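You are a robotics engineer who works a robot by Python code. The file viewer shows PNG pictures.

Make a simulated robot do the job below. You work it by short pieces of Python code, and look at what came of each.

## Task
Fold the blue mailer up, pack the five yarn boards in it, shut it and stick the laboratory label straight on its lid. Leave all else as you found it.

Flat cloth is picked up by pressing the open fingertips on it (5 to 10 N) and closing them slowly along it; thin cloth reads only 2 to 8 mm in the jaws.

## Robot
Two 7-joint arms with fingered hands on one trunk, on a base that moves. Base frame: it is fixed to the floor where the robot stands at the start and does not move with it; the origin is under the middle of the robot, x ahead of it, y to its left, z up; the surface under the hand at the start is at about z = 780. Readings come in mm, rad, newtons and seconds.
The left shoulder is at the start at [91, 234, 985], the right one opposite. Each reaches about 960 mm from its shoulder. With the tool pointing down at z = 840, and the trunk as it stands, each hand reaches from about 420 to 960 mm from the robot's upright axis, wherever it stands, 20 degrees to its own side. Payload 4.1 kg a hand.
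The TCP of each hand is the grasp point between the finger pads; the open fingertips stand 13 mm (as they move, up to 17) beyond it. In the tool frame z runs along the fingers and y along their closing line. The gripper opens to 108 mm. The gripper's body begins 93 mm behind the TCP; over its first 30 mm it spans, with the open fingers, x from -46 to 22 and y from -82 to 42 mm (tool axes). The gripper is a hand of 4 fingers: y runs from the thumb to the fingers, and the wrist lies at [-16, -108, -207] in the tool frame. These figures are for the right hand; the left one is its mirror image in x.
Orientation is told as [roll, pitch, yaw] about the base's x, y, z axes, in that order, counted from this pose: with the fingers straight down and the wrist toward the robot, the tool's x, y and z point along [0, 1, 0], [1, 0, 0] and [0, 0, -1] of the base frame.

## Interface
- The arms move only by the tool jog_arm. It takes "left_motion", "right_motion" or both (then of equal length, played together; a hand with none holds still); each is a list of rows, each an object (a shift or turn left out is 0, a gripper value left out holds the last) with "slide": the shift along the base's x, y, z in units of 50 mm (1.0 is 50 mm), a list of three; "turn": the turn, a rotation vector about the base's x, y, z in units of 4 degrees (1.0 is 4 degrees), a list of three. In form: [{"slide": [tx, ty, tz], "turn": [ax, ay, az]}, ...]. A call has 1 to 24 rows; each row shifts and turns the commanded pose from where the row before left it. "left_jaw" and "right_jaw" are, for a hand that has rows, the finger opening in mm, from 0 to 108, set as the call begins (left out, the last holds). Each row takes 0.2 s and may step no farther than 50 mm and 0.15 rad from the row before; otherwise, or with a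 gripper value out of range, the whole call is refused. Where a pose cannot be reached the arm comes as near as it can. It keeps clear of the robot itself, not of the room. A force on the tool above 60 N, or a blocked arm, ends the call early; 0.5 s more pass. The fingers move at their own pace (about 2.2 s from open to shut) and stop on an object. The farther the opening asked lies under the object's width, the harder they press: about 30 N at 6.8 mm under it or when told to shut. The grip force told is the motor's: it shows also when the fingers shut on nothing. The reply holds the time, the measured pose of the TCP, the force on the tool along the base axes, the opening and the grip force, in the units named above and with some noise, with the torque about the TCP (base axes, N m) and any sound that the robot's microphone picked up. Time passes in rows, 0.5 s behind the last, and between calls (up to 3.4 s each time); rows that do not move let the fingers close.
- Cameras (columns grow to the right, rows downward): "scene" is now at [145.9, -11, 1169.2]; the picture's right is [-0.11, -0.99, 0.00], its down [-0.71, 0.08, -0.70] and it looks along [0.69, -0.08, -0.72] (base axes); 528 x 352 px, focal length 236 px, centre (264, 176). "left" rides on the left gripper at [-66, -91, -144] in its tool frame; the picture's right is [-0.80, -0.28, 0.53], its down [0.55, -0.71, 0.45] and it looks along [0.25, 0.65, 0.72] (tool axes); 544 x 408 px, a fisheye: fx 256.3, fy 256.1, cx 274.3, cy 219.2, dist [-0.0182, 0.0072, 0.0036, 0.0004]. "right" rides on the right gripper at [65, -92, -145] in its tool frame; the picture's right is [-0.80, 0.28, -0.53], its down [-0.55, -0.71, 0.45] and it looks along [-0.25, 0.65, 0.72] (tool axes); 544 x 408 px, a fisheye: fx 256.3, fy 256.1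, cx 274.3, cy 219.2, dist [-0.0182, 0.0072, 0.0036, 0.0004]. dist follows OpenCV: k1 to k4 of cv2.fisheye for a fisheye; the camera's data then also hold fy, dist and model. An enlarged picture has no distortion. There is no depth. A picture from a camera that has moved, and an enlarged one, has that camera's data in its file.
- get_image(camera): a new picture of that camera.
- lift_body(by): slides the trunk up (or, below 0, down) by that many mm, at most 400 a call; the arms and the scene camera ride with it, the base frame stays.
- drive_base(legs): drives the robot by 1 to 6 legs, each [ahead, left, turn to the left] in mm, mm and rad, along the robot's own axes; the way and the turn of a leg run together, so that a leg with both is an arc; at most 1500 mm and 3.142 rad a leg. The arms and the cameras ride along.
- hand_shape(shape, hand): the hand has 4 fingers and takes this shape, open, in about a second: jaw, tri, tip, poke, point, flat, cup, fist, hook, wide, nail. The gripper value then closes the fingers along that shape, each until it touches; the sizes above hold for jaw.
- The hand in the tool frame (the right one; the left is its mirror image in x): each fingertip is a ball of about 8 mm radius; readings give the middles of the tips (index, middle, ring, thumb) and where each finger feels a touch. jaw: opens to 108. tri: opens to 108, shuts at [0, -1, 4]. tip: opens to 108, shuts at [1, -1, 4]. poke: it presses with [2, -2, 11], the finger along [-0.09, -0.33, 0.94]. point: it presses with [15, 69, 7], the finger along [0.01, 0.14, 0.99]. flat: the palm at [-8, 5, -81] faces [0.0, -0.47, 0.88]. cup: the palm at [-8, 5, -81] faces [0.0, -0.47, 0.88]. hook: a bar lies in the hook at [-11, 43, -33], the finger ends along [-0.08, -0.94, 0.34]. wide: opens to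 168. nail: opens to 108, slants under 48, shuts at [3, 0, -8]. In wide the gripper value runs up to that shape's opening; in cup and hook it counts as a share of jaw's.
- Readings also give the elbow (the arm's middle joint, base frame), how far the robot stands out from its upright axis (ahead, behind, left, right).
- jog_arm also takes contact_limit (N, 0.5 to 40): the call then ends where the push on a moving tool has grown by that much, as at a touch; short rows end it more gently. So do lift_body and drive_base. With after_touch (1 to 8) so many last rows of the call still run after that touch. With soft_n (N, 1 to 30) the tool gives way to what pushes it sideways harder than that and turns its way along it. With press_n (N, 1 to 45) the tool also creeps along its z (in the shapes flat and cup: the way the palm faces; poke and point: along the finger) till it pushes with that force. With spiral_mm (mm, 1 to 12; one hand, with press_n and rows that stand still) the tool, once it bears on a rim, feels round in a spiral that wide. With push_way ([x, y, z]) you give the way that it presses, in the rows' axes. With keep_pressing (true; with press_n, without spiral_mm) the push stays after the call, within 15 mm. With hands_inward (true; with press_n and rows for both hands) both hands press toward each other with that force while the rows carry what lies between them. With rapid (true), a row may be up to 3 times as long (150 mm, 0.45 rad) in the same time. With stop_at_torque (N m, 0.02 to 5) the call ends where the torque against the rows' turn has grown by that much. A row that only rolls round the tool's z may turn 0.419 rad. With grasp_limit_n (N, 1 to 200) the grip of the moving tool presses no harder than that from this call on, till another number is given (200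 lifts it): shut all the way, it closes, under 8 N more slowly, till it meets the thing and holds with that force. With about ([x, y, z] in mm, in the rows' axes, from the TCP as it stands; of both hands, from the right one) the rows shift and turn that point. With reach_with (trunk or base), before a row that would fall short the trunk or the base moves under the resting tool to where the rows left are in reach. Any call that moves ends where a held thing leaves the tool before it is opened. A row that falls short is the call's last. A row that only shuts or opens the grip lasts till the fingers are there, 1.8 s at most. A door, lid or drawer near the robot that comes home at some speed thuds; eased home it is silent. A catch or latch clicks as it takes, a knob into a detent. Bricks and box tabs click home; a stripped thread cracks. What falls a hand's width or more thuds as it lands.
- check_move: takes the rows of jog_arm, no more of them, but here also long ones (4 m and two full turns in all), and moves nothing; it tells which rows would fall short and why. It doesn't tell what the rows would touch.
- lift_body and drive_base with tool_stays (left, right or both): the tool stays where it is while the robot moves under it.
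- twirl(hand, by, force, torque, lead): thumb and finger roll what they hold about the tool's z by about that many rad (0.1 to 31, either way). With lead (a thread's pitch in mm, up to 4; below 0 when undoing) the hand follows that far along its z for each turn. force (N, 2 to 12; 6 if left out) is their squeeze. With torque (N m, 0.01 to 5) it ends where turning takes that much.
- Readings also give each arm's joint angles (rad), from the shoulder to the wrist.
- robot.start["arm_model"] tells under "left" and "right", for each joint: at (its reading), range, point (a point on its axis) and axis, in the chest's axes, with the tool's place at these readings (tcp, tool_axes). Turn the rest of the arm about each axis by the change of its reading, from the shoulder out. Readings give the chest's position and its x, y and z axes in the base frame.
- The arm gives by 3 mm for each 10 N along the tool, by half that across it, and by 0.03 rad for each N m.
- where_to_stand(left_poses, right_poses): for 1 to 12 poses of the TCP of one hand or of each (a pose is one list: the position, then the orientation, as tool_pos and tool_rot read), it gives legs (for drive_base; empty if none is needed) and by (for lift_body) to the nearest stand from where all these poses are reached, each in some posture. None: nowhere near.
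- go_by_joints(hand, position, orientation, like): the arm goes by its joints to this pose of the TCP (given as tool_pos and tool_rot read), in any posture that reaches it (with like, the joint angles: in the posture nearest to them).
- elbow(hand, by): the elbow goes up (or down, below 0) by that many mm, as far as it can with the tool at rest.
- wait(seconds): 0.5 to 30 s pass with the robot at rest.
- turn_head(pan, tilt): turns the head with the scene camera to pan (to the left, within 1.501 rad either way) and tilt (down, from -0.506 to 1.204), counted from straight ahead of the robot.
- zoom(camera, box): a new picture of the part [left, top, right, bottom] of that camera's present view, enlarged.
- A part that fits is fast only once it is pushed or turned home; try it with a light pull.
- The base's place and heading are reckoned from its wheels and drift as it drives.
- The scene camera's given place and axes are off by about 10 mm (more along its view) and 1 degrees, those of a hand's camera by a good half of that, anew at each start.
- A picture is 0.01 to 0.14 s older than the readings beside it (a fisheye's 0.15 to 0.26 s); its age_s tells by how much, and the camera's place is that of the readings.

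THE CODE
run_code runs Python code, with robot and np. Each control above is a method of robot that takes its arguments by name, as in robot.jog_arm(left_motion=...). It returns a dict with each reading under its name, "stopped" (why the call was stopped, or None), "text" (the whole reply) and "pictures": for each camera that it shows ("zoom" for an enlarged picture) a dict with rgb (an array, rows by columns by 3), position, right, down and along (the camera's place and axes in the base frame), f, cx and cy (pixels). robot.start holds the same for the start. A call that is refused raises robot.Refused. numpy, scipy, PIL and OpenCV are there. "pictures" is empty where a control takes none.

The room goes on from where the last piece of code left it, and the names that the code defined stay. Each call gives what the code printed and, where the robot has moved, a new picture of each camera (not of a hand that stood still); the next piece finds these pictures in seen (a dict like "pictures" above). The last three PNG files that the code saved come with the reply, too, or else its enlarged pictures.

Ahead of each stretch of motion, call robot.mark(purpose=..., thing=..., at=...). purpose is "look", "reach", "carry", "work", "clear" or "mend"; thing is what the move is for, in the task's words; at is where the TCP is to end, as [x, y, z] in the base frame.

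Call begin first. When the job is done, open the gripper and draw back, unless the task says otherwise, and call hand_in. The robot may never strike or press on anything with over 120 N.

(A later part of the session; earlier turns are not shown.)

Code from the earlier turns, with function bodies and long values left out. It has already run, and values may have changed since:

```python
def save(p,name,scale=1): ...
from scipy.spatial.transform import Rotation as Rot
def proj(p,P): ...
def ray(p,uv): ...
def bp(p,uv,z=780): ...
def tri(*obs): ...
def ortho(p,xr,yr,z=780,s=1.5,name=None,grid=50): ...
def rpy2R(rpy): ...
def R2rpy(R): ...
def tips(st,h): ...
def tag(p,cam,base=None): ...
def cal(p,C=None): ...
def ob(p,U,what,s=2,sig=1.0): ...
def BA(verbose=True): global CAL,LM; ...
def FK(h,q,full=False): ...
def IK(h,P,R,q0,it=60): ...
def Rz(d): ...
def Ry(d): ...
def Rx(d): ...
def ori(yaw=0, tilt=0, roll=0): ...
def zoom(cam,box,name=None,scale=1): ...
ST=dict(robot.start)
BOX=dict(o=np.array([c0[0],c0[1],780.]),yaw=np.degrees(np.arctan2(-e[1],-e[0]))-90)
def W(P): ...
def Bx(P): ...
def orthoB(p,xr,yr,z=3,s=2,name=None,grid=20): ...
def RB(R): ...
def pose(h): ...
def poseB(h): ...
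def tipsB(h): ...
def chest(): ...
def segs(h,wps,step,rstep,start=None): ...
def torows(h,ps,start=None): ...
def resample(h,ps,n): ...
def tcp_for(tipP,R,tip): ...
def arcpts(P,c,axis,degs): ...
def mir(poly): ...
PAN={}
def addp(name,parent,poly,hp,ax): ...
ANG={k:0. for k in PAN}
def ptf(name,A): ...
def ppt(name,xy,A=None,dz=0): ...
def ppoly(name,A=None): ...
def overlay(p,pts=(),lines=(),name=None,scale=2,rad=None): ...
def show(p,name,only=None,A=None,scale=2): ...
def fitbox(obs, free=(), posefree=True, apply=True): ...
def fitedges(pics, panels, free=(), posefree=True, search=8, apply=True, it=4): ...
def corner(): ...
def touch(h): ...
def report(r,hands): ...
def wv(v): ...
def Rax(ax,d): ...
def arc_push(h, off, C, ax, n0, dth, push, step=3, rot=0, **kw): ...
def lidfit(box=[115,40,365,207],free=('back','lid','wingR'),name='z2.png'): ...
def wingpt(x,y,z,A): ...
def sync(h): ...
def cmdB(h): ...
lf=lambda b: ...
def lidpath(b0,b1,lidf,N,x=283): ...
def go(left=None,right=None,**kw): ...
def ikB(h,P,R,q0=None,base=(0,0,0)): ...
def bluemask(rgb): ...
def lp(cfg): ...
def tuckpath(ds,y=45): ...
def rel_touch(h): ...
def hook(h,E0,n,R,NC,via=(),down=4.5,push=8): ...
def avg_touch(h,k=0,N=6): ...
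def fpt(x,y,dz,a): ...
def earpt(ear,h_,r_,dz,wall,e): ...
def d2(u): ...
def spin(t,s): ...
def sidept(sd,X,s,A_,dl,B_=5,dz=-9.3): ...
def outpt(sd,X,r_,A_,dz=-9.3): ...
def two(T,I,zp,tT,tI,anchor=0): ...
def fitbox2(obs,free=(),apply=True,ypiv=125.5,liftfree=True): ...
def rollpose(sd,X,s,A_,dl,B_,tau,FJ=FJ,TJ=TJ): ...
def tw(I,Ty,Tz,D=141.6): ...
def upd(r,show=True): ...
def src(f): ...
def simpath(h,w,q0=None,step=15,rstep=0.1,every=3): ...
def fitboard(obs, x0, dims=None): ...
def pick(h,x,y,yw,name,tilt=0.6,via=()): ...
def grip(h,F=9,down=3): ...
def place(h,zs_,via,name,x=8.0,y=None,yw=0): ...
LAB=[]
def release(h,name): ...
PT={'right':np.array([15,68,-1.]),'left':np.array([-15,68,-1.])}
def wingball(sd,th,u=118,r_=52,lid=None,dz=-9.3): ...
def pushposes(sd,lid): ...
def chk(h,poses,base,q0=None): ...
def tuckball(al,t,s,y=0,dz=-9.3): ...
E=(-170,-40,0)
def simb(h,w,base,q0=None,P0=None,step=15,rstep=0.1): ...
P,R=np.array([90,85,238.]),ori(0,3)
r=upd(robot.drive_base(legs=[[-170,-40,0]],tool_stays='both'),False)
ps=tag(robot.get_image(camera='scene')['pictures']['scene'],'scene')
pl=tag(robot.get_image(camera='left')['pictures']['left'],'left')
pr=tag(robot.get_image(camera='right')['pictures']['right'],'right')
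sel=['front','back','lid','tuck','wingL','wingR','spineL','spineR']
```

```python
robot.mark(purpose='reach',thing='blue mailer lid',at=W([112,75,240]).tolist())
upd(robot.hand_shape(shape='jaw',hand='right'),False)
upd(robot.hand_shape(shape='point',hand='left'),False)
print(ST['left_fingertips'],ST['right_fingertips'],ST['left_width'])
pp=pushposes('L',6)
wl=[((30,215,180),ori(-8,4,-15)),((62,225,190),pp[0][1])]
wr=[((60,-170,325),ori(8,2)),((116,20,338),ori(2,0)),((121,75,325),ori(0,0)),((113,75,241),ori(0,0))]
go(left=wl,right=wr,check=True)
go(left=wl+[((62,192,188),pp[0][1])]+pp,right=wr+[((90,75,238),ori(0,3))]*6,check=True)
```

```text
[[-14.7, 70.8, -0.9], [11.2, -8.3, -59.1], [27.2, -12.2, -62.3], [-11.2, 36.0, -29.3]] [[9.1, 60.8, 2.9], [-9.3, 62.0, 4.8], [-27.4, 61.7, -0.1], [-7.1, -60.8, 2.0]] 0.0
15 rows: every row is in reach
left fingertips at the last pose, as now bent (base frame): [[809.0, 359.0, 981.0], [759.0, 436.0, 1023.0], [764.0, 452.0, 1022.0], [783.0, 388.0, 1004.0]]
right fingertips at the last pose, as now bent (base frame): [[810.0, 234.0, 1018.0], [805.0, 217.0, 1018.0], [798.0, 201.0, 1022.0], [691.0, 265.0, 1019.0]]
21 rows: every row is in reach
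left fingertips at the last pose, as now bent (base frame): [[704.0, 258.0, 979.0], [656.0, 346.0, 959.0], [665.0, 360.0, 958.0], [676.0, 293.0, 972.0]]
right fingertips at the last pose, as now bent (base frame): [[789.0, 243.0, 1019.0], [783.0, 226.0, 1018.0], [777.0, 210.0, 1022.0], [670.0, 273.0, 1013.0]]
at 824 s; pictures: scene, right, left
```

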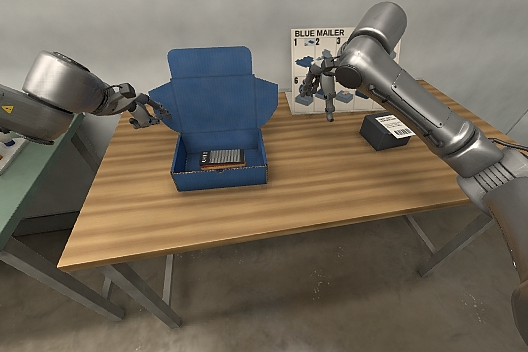

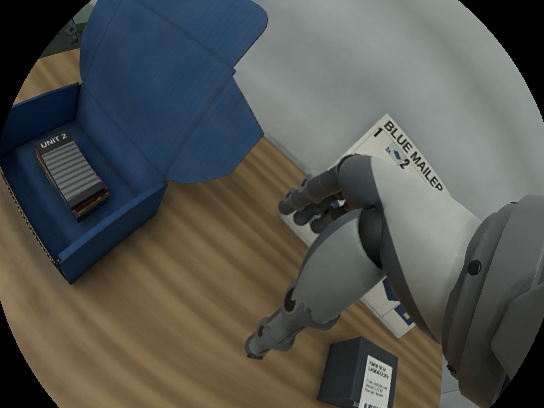

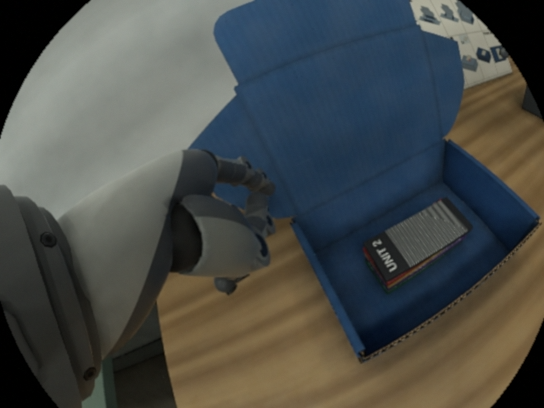

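```python
def pics():
    return [tag(robot.get_image(camera=c)['pictures'][c],c) for c in ('scene','left','right')]
ps,pl,pr=pics()
show(ps,'s.png',only=sel); show(pl,'l.png',only=sel); show(pr,'r.png',only=sel)
print(tipsB('left'),touch('left'))
```

```text
[[ 73.  127.9 156.9]
 [ -3.5 175.2 204.2]
 [ -5.6 191.8 203.3]
 [ 38.5 141.7 182.3]] None
at 824 s; pictures: s.png, l.png, r.png
```

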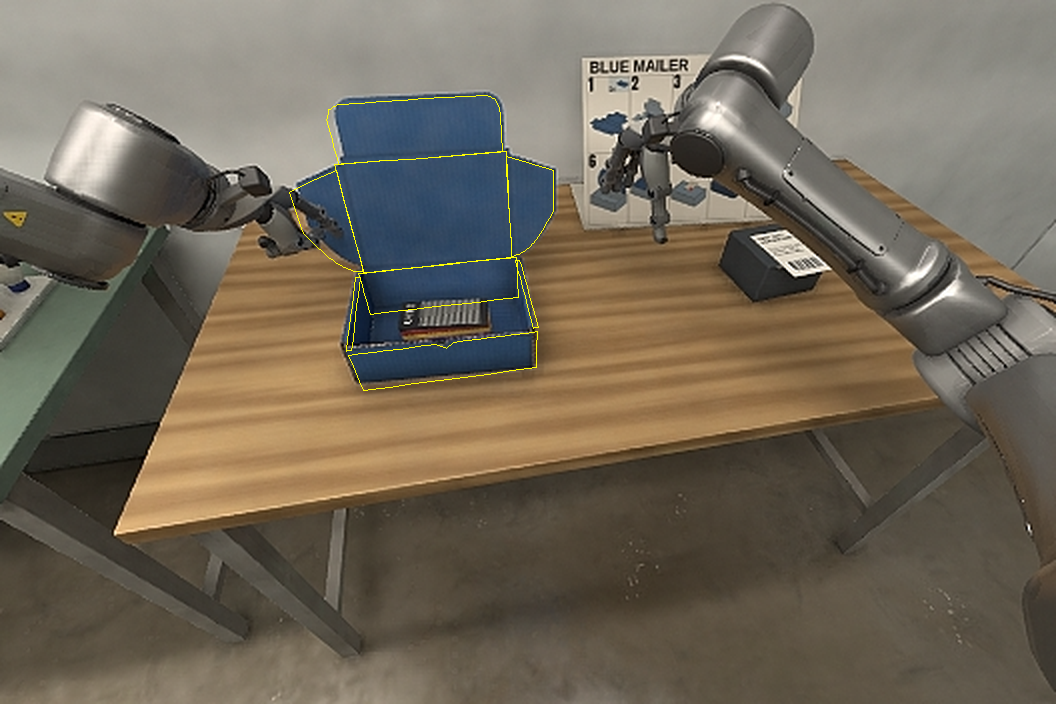

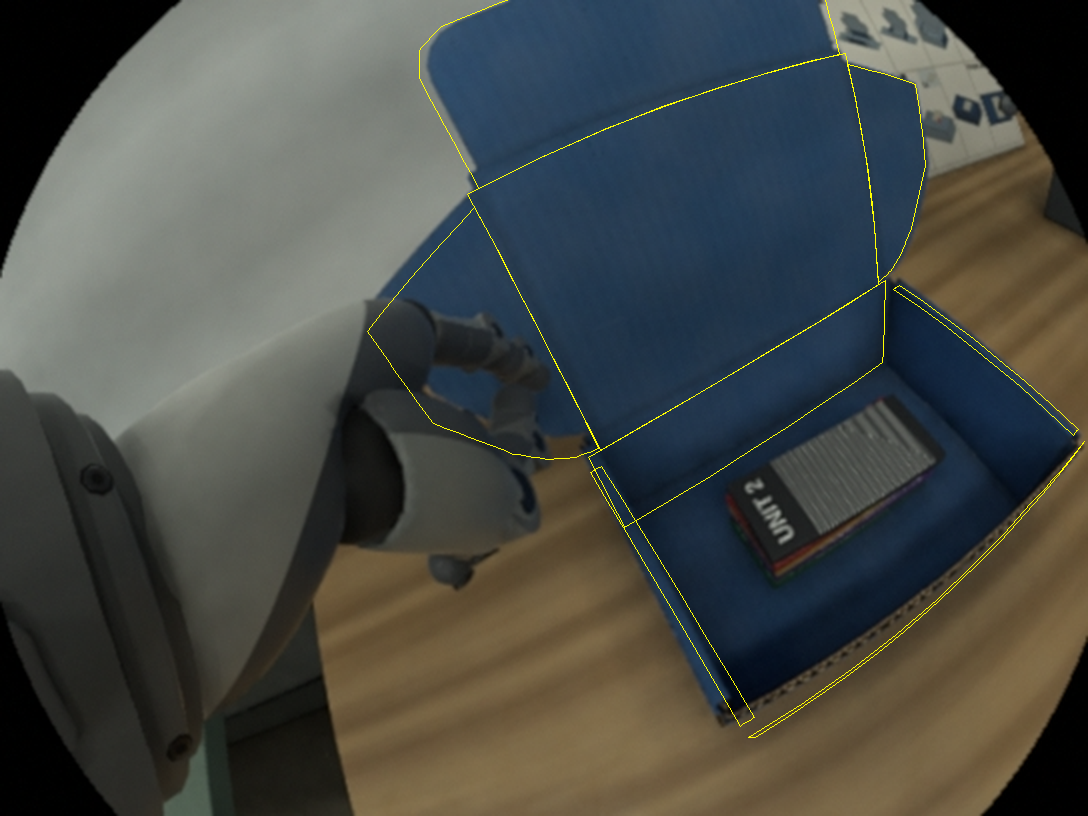

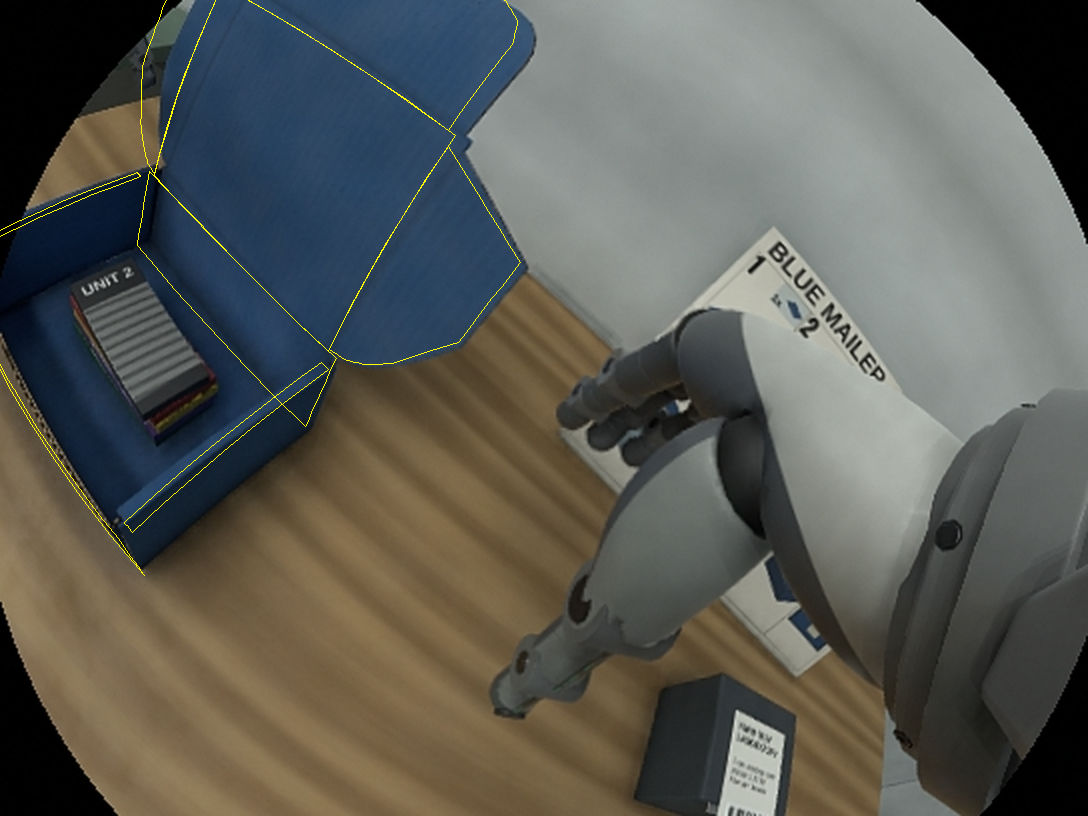

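```python
obs=[(pl,(728,724),'front',(-158.3,122.3)),(pl,(1078,440),'front',(-158.3,-122.3)),(pl,(470,178),'lid',(317.8,114.5)),(pl,(839,52),'lid',(317.8,-114.5)),(pl,(916,84),'wingR',(287.5,-182)),(pl,(584,441),'back',(158,122.3)),(pl,(890,280),'back',(158,-122.3)),
(pr,(527,267),'wingR',(287.5,-182)),(pr,(465,343),'wingR',(228.5,-182)),(pr,(471,145),'lid',(317.8,-114.5)),(pr,(139,568),'front',(-81.5,-122.3)),(pr,(116,521),'front',(-158.3,-122.3)),(pr,(160,168),'back',(158,122.3)),
(ps,(357,381),'front',(-81.5,122.3)),(ps,(534,366),'front',(-81.5,-122.3)),(ps,(342,345),'front',(-158.3,122.3)),(ps,(533,331),'front',(-158.3,-122.3)),(ps,(557,168),'wingR',(287.5,-182)),(ps,(342,160),'lid',(317.8,114.5))]
LABW=np.array(LAB).copy(); print(LABW)
fitbox2(obs,free=['lid'],liftfree=False,apply=True)
print(BOX, poseB('left')[0], poseB('right')[0], Bx(LABW))
show(ps,'s.png',only=sel); show(pl,'l.png',only=sel); show(pr,'r.png',only=sel)
print(ppt('lid',(317.8,0)),ppt('tuck',(388.5,0)),ppt('lid',(158,0)))
```

```text
[[ 504.3 -287.2  859.8]
 [ 484.1 -359.7  859.8]
 [ 374.5 -329.8  858.9]
 [ 394.7 -257.8  858.2]]
shift [7.58, 1.37, -2.91] lift -0.00 {'lid': -5.5} res [3.2, 2.6, 1.7, 0.1, 0.9, 0.8, 2.0, 1.0, 2.0, 2.0, 0.9, 3.7, 2.7, 2.3, 1.2, 2.1, 0.4, 0.8, 0.9]
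{'o': array([625.9, 219.5, 780. ]), 'yaw': np.float64(-24.237333164407993)} [-10.9 147.4 149.9] [  15.9 -270.6  190. ] [[  97.1 -511.9   79.8]
 [ 108.5 -586.3   79.8]
 [  -3.7 -604.1   78.9]
 [ -14.8 -530.1   78.2]]
[120.9   0.  235.1] [134.9   0.  304.4] [89.4  0.  78.4]
at 824 s; pictures: s.png, l.png, r.png
```

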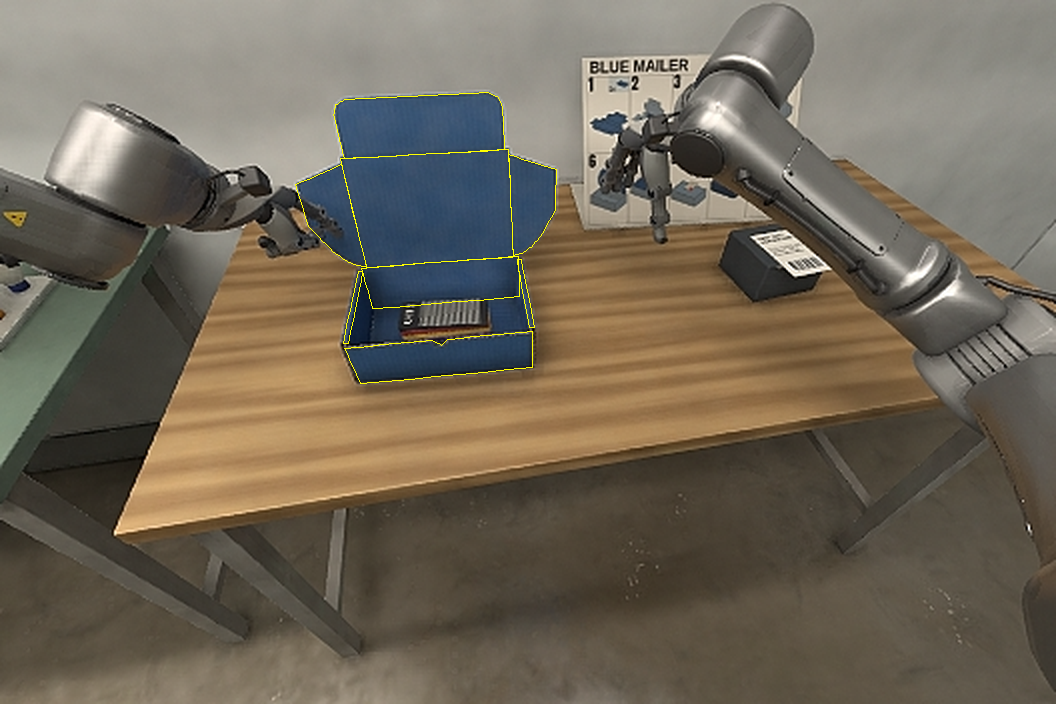

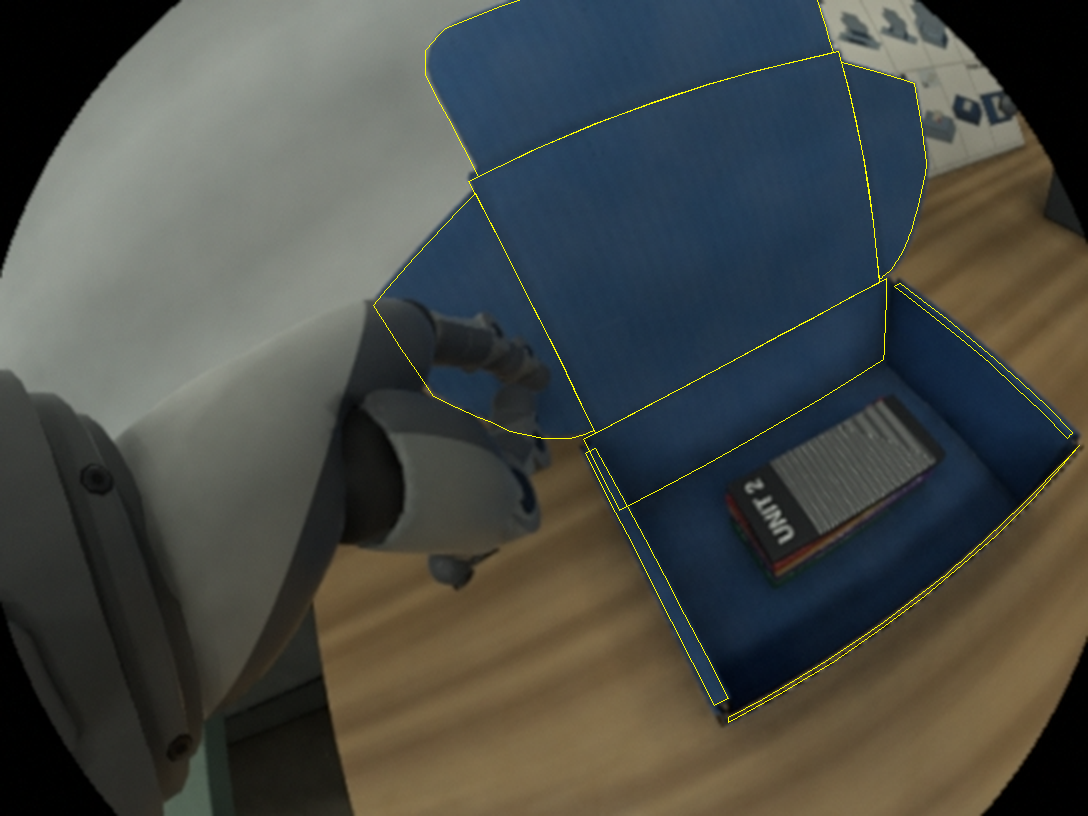

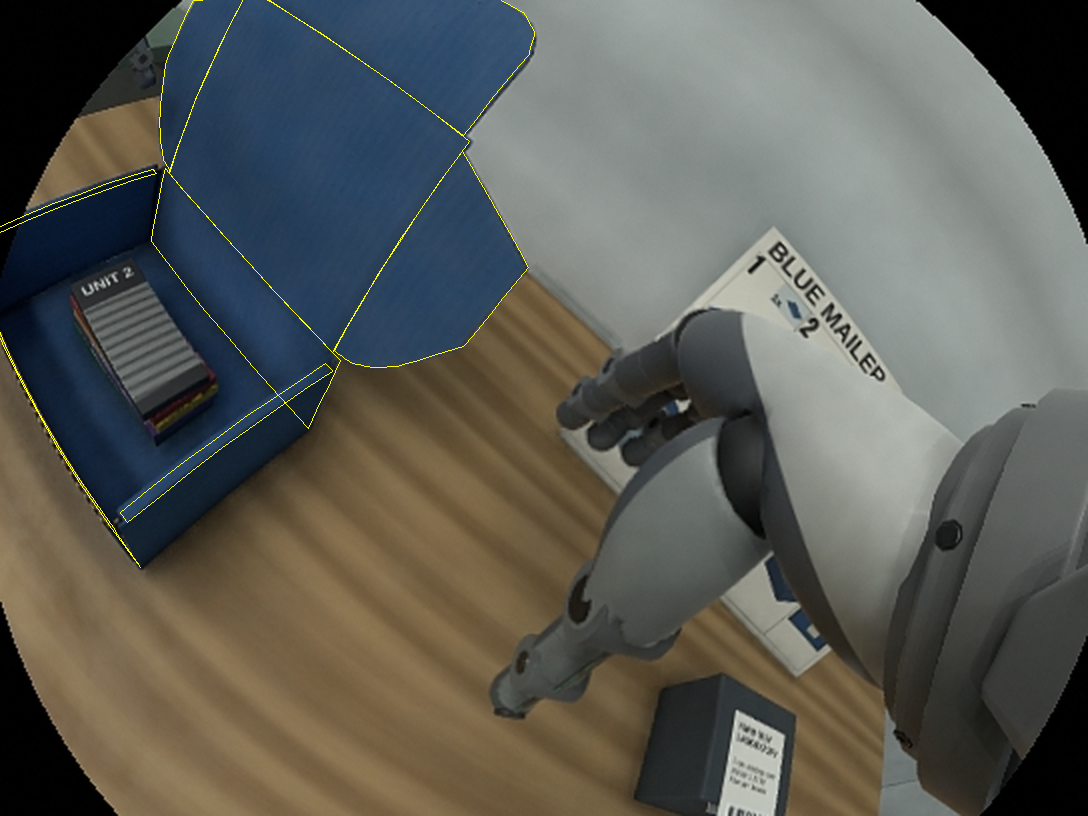

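```python
PT['left']=np.array([-14.7,70.8,-0.9]); PT['right']=np.array([14.7,70.8,-0.9])
pp=pushposes('L',6)
wl=[((10,205,178),ori(-6,4,-15)),((44,232,188),pp[0][1])]
wr=[((70,-170,325),ori(8,2)),((124,20,338),ori(2,0)),((130,75,325),ori(0,0)),((121,75,242),ori(0,0),25)]
r=go(left=wl,right=wr,right_jaw=64)
print(tipsB('left')[0],tipsB('right'))
ps,pl,pr=pics()
show(ps,'s.png',only=sel); show(pl,'l.png',only=sel); show(pr,'r.png',only=sel)
```

```text
t=829.6 
  left P [ 44.3 231.7 188.2] rpy [-14.8  -4.9 -10.1] F [-0.36, -0.16, 1.2] w 0.0 g 0.0 lag [-0.3  0.3 -0.2] touch None
  right P [119.2  74.1 241.6] rpy [-0.1  0.1  0. ] F [-0.32, -0.26, -0.9] w 63.5 g 0.0 lag [1.8 0.9 0.4] touch None
[108.4 205.5 198.1] [[159.2  82.3 237.1]
 [159.4  64.5 238. ]
 [159.1  47.4 241.1]
 [ 79.   71.3 238.2]]
at 830 s; pictures: scene, right, left, s.png, l.png, r.png
```

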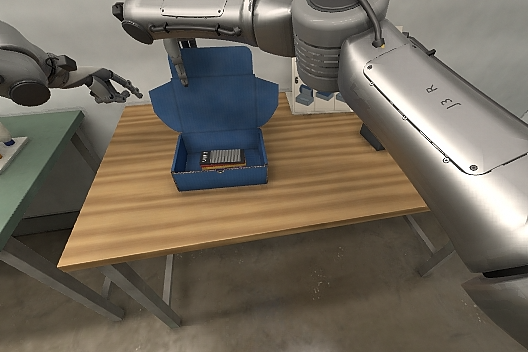

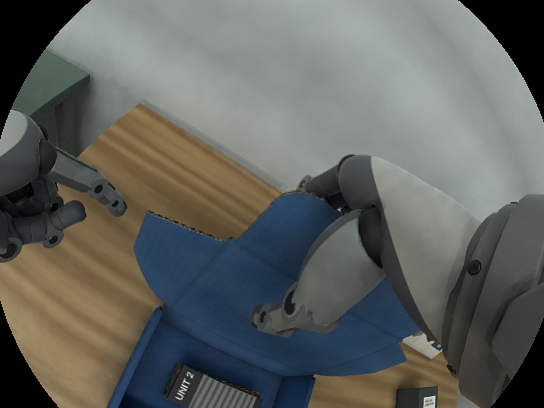

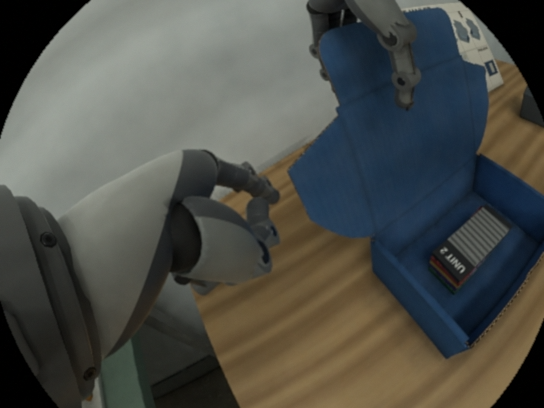

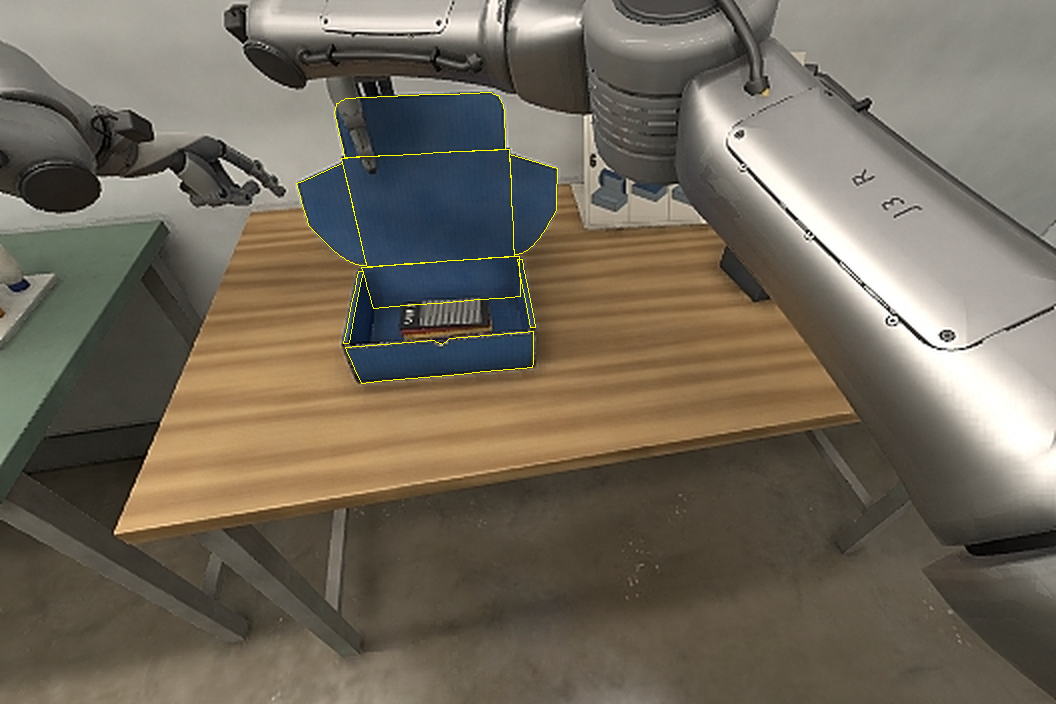

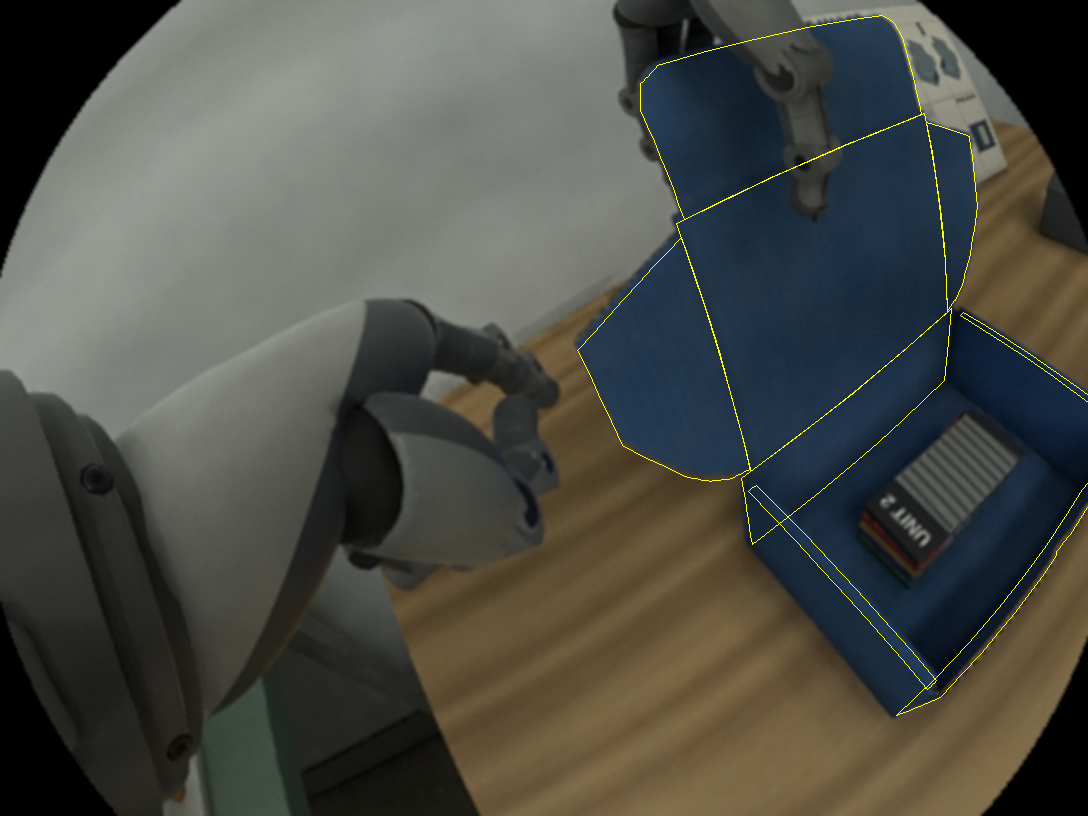

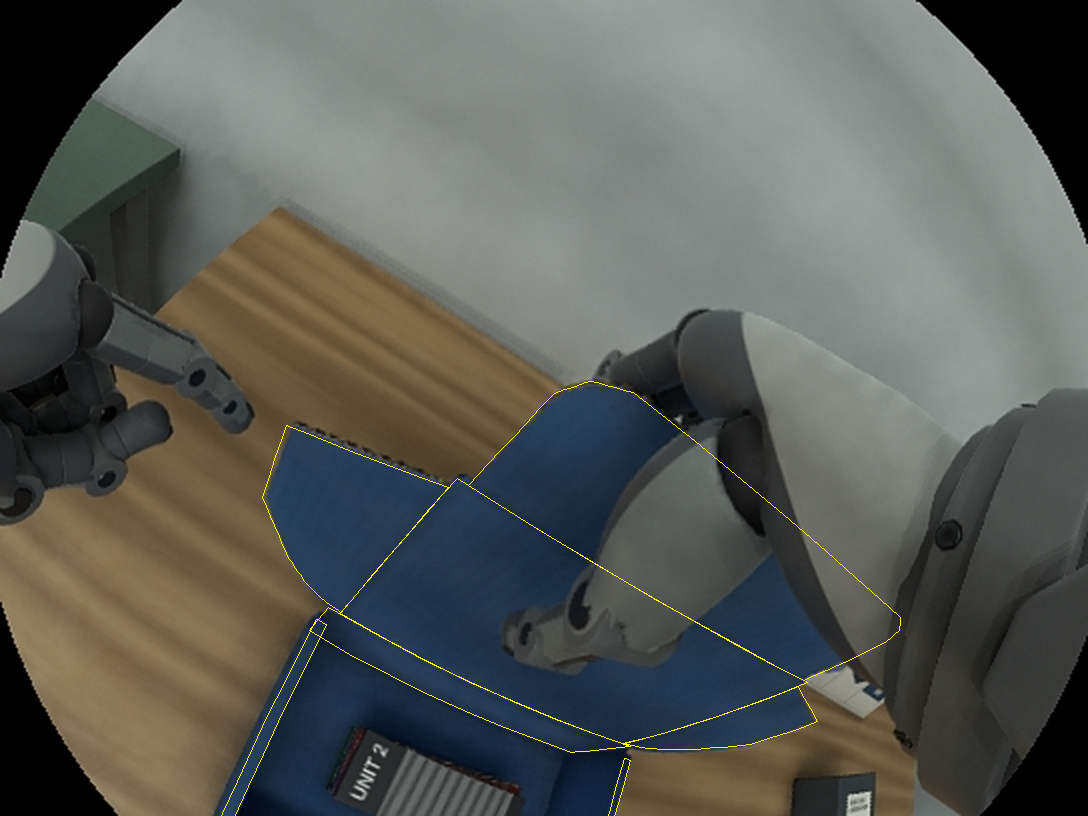

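```python
robot.mark(purpose='work',thing='blue mailer lid and left wing',at=W([90,75,235]).tolist())
r=go(right=[((112,75,236),ori(0,0),4),((90,75,235),ori(0,0),5)],right_jaw=0,grasp_limit_n=24,hold=5)
print(tipsB('right'))
ps,pl,pr=pics()
A=dict(ANG); A['lid']=6
show(ps,'s.png',only=sel,A=A); show(pl,'l.png',only=sel,A=A); show(pr,'r.png',only=sel,A=A)
```

```text
t=833.3 
  left F [ 0. -0. -0.]
  right P [ 89.8  72.7 235.8] rpy [-0.1 -0.1  0.1] F [0.5, -0.13, 0.19] w 0.0 g 23.9 lag [ 0.2  2.3 -0.8] touch [[88.1, 81.3, 232.4], [87.7, 63.2, 231.3], [88.5, 45.3, 235.9], [84.8, 74.0, 232.8]]
[[ 92.8  81.5 232.5]
 [ 94.   63.4 231.7]
 [ 93.1  44.9 235.7]
 [ 79.3  73.6 233.2]]
at 833 s; pictures: scene, right, s.png, l.png, r.png
```

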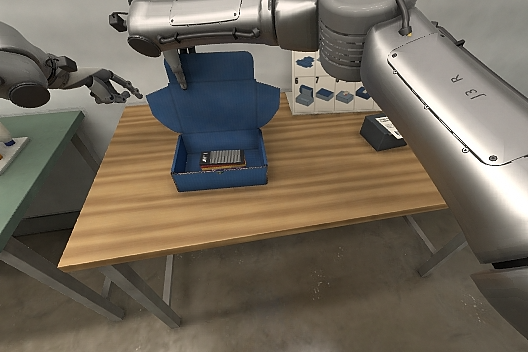

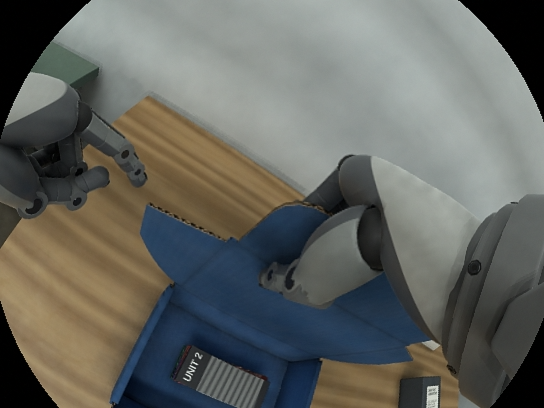

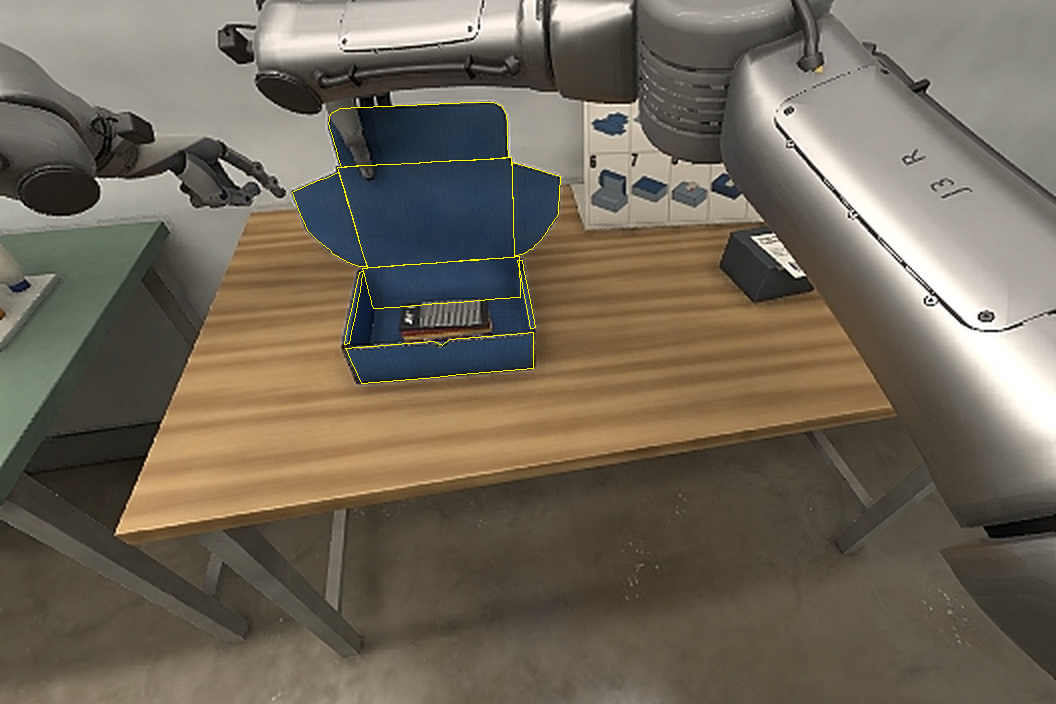

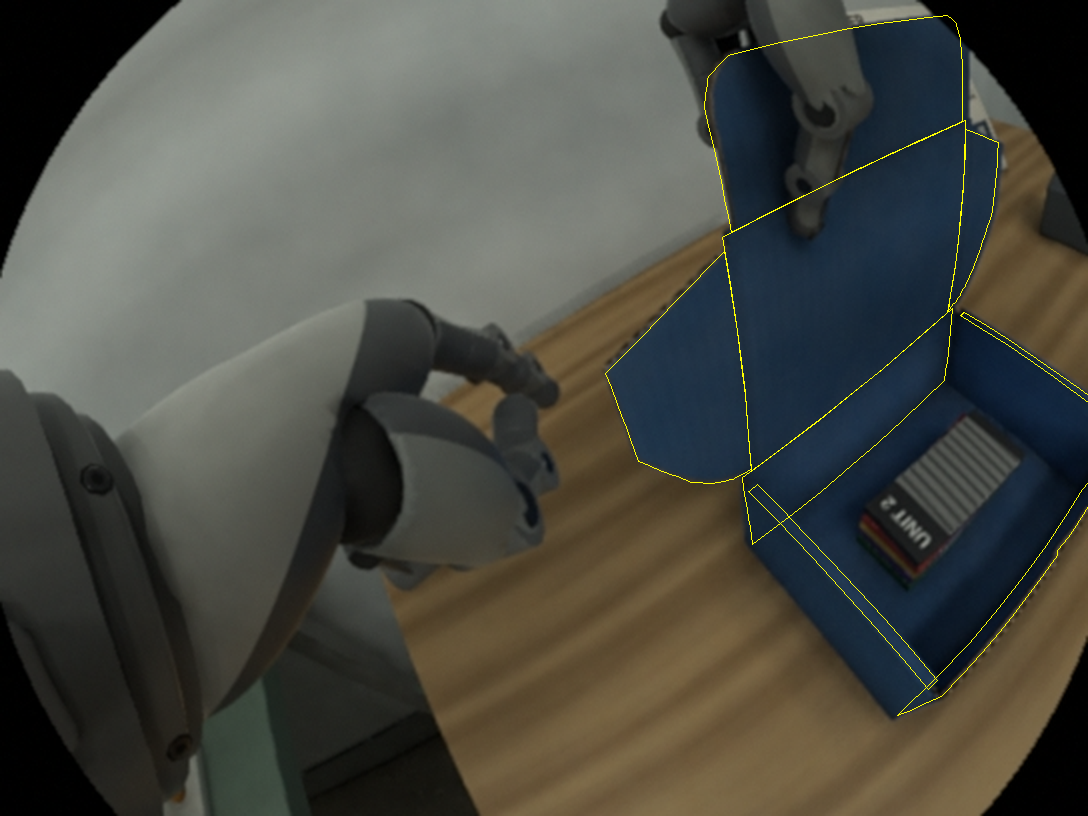

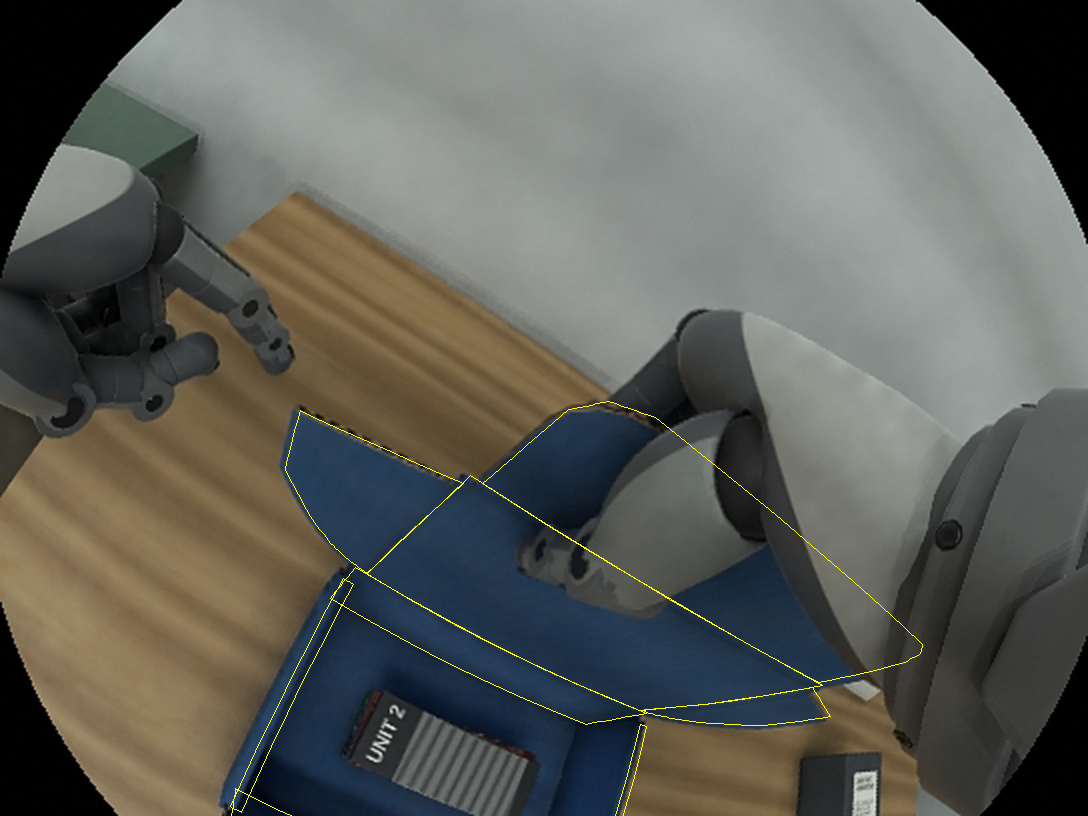

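```python
ANG['lid']=7.0
def pushpath(sd,ths,lid=None,r_=52):
    h='left' if sd=='L' else 'right'; sg=1 if sd=='L' else -1
    T=np.array([(0,-10,5,-15),(30,-12,10,-15),(60,-15,18,-15),(90,-20,28,-12),(120,-25,38,-6),(145,-25,45,0),(163,-25,48,0),(180,-25,48,0)],float); out=[]
    for th in ths:
        yw,tl,ro=[np.interp(th,T[:,0],T[:,k]) for k in (1,2,3)]
        R=ori(sg*yw,tl,sg*ro); out.append((tcp_for(wingball(sd,th,lid=lid,r_=r_,dz=-8.5),R,PT[h]),R))
    return out
P0,R0w=pushpath('L',[0])[0]
robot.mark(purpose='work',thing='left wing of the lid',at=W(pushpath('L',[163])[0][0]).tolist())
r=go(left=[(P0+[10,8,0],R0w,15),(P0+[6,0,0],R0w,10)],right=[((90,75,233.5),ori(0,0))])
r=go(left=pushpath('L',range(0,101,10)),step=12)
print(tipsB('left'),touch('right'))
ps,pl,pr=pics()
A=dict(ANG); A['wingL']=100
show(ps,'s.png',only=sel,A=A); show(pl,'l.png',only=sel,A=A); show(pr,'r.png',only=sel,A=A)
```

```text
t=835.5 
  left P [ 35.4 191.1 184.5] rpy [-15.2  -5.  -10.1] F [0.3, -0.41, -0.3] w 0.0 g 0.0 lag [-0.4  1.3  1.2] touch None
  right P [ 89.4  74.6 234.7] rpy [-0.1  0.   0.1] F [0.63, -0.92, 0.4] w 0.0 g 23.2 lag [ 0.6  0.4 -1.2] touch [[88.3, 83.8, 230.8], [86.9, 63.7, 230.7], [87.2, 47.0, 235.1], [84.1, 75.7, 231.1]]
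t=838.2 
  left P [-15.7 149.2 154.6] rpy [-10.1 -31.3 -21.4] F [0.49, 2.08, 0.4] w 103.7 g 0.0 lag [ 0.8 -0.3  1. ] touch [[34.4, 107.4, 187.7], None, None, None]
  right F [-0.6 -1.7  0. ]
[[ 28.7 115.7 189.9]
 [-42.2 183.  200.4]
 [-40.  200.2 202.5]
 [ -5.4 138.9 197.9]] [[86.6, 83.6, 231.3], [87.0, 64.6, 231.0], [89.9, 47.6, 234.3], [83.4, 76.0, 231.6]]
at 838 s; pictures: scene, left, s.png, l.png, r.png
```

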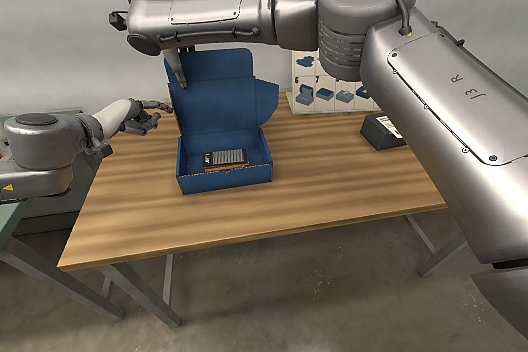

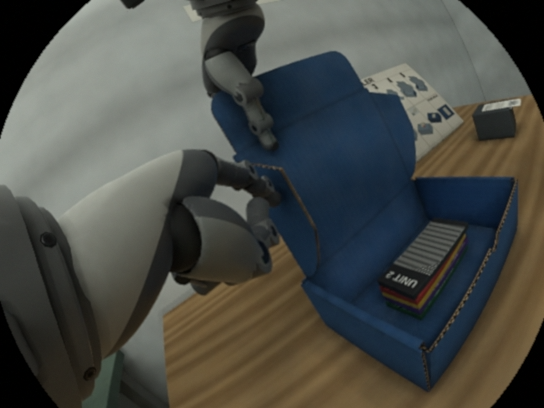

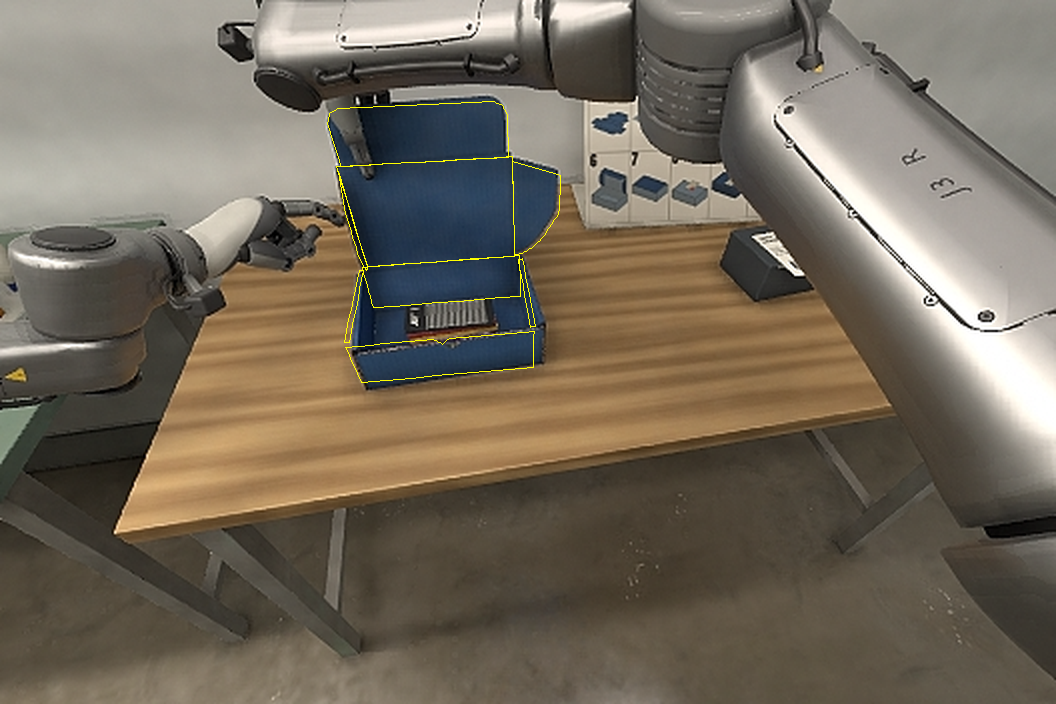

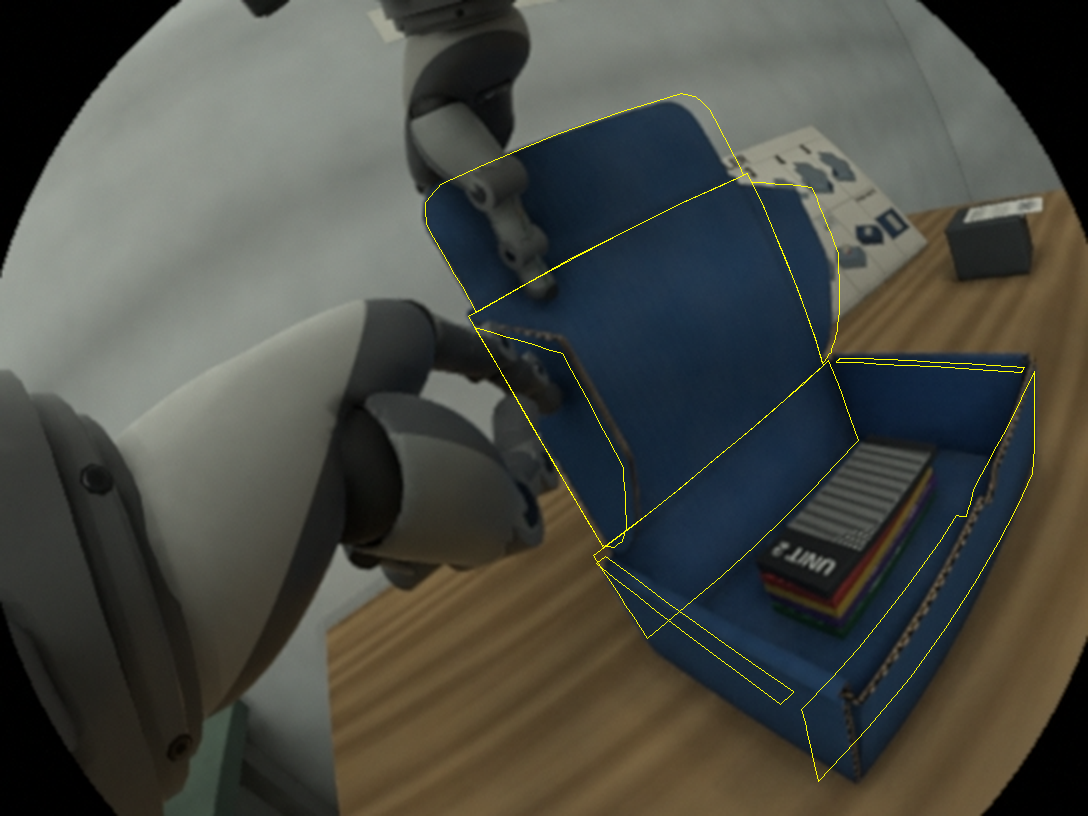

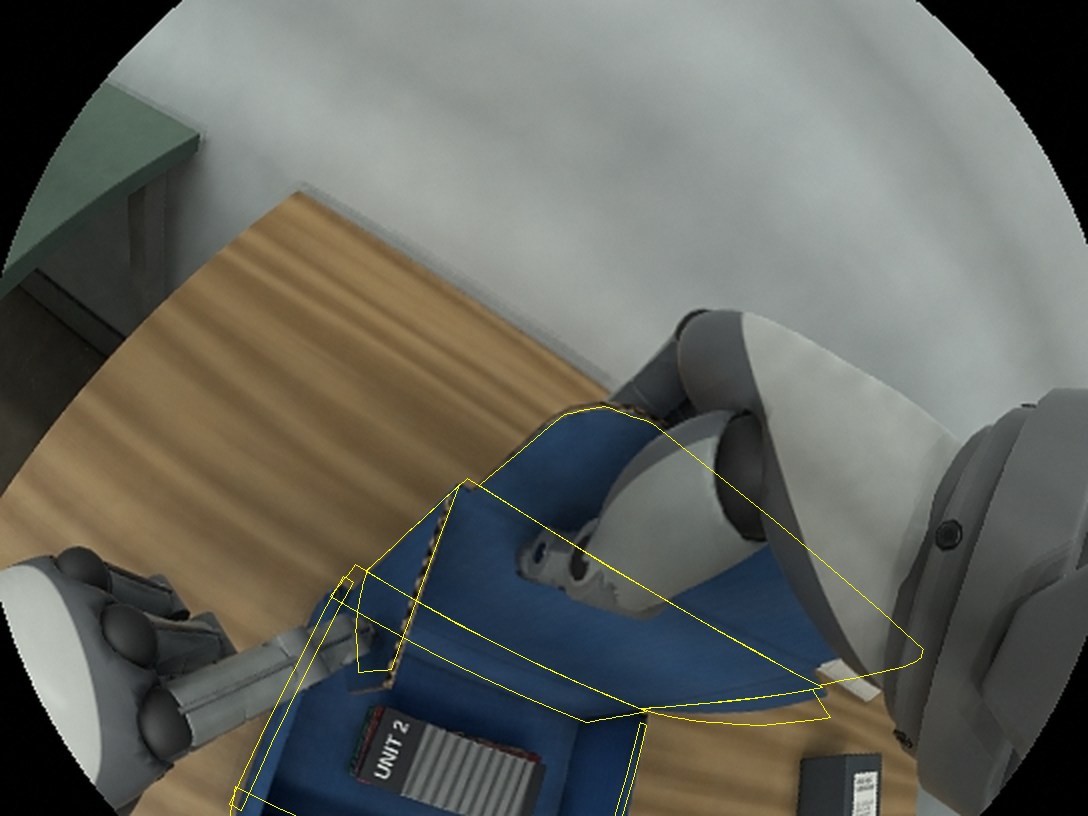

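```python
ANG['wingL']=100
obs=[(pl,(852,695),'front',(-158.3,122.3)),(pl,(858,778),'front',(-81.5,122.3)),(pl,(1030,358),'front',(-158.3,-122.3)),(pl,(736,180),'lid',(317.8,-114.5)),(pl,(470,316),'lid',(317.8,114.5)),(pl,(560,338),'wingL',(287.5,182)),
(pr,(389,686),'wingL',(287.5,182)),(pr,(470,480),'lid',(317.8,114.5)),
(ps,(366,388),'front',(-81.5,122.3)),(ps,(542,363),'front',(-81.5,-122.3)),(ps,(355,353),'front',(-158.3,122.3)),(ps,(544,325),'front',(-158.3,-122.3))]
fitbox2(obs,free=['lid','wingL'],liftfree=False,apply=True)
print(poseB('left')[0],poseB('right')[0],tipsB('left')[0],wingball('L',ANG['wingL'],dz=-8.5))
show(ps,'s.png',only=sel); show(pl,'l.png',only=sel); show(pr,'r.png',only=sel)
```

```text
shift [-3.49, -7.72, 4.21] lift 0.00 {'lid': 3.1, 'wingL': 94.8} res [0.8, 2.4, 1.2, 0.8, 0.3, 3.2, 4.4, 1.5, 2.3, 0.2, 0.5, 1.1]
[ -0.6 157.3 154.6] [ 98.5  75.2 234.6] [ 41.2 120.7 189.9] [ 42.7 118.6 198.8]
at 838 s; pictures: s.png, l.png, r.png
```

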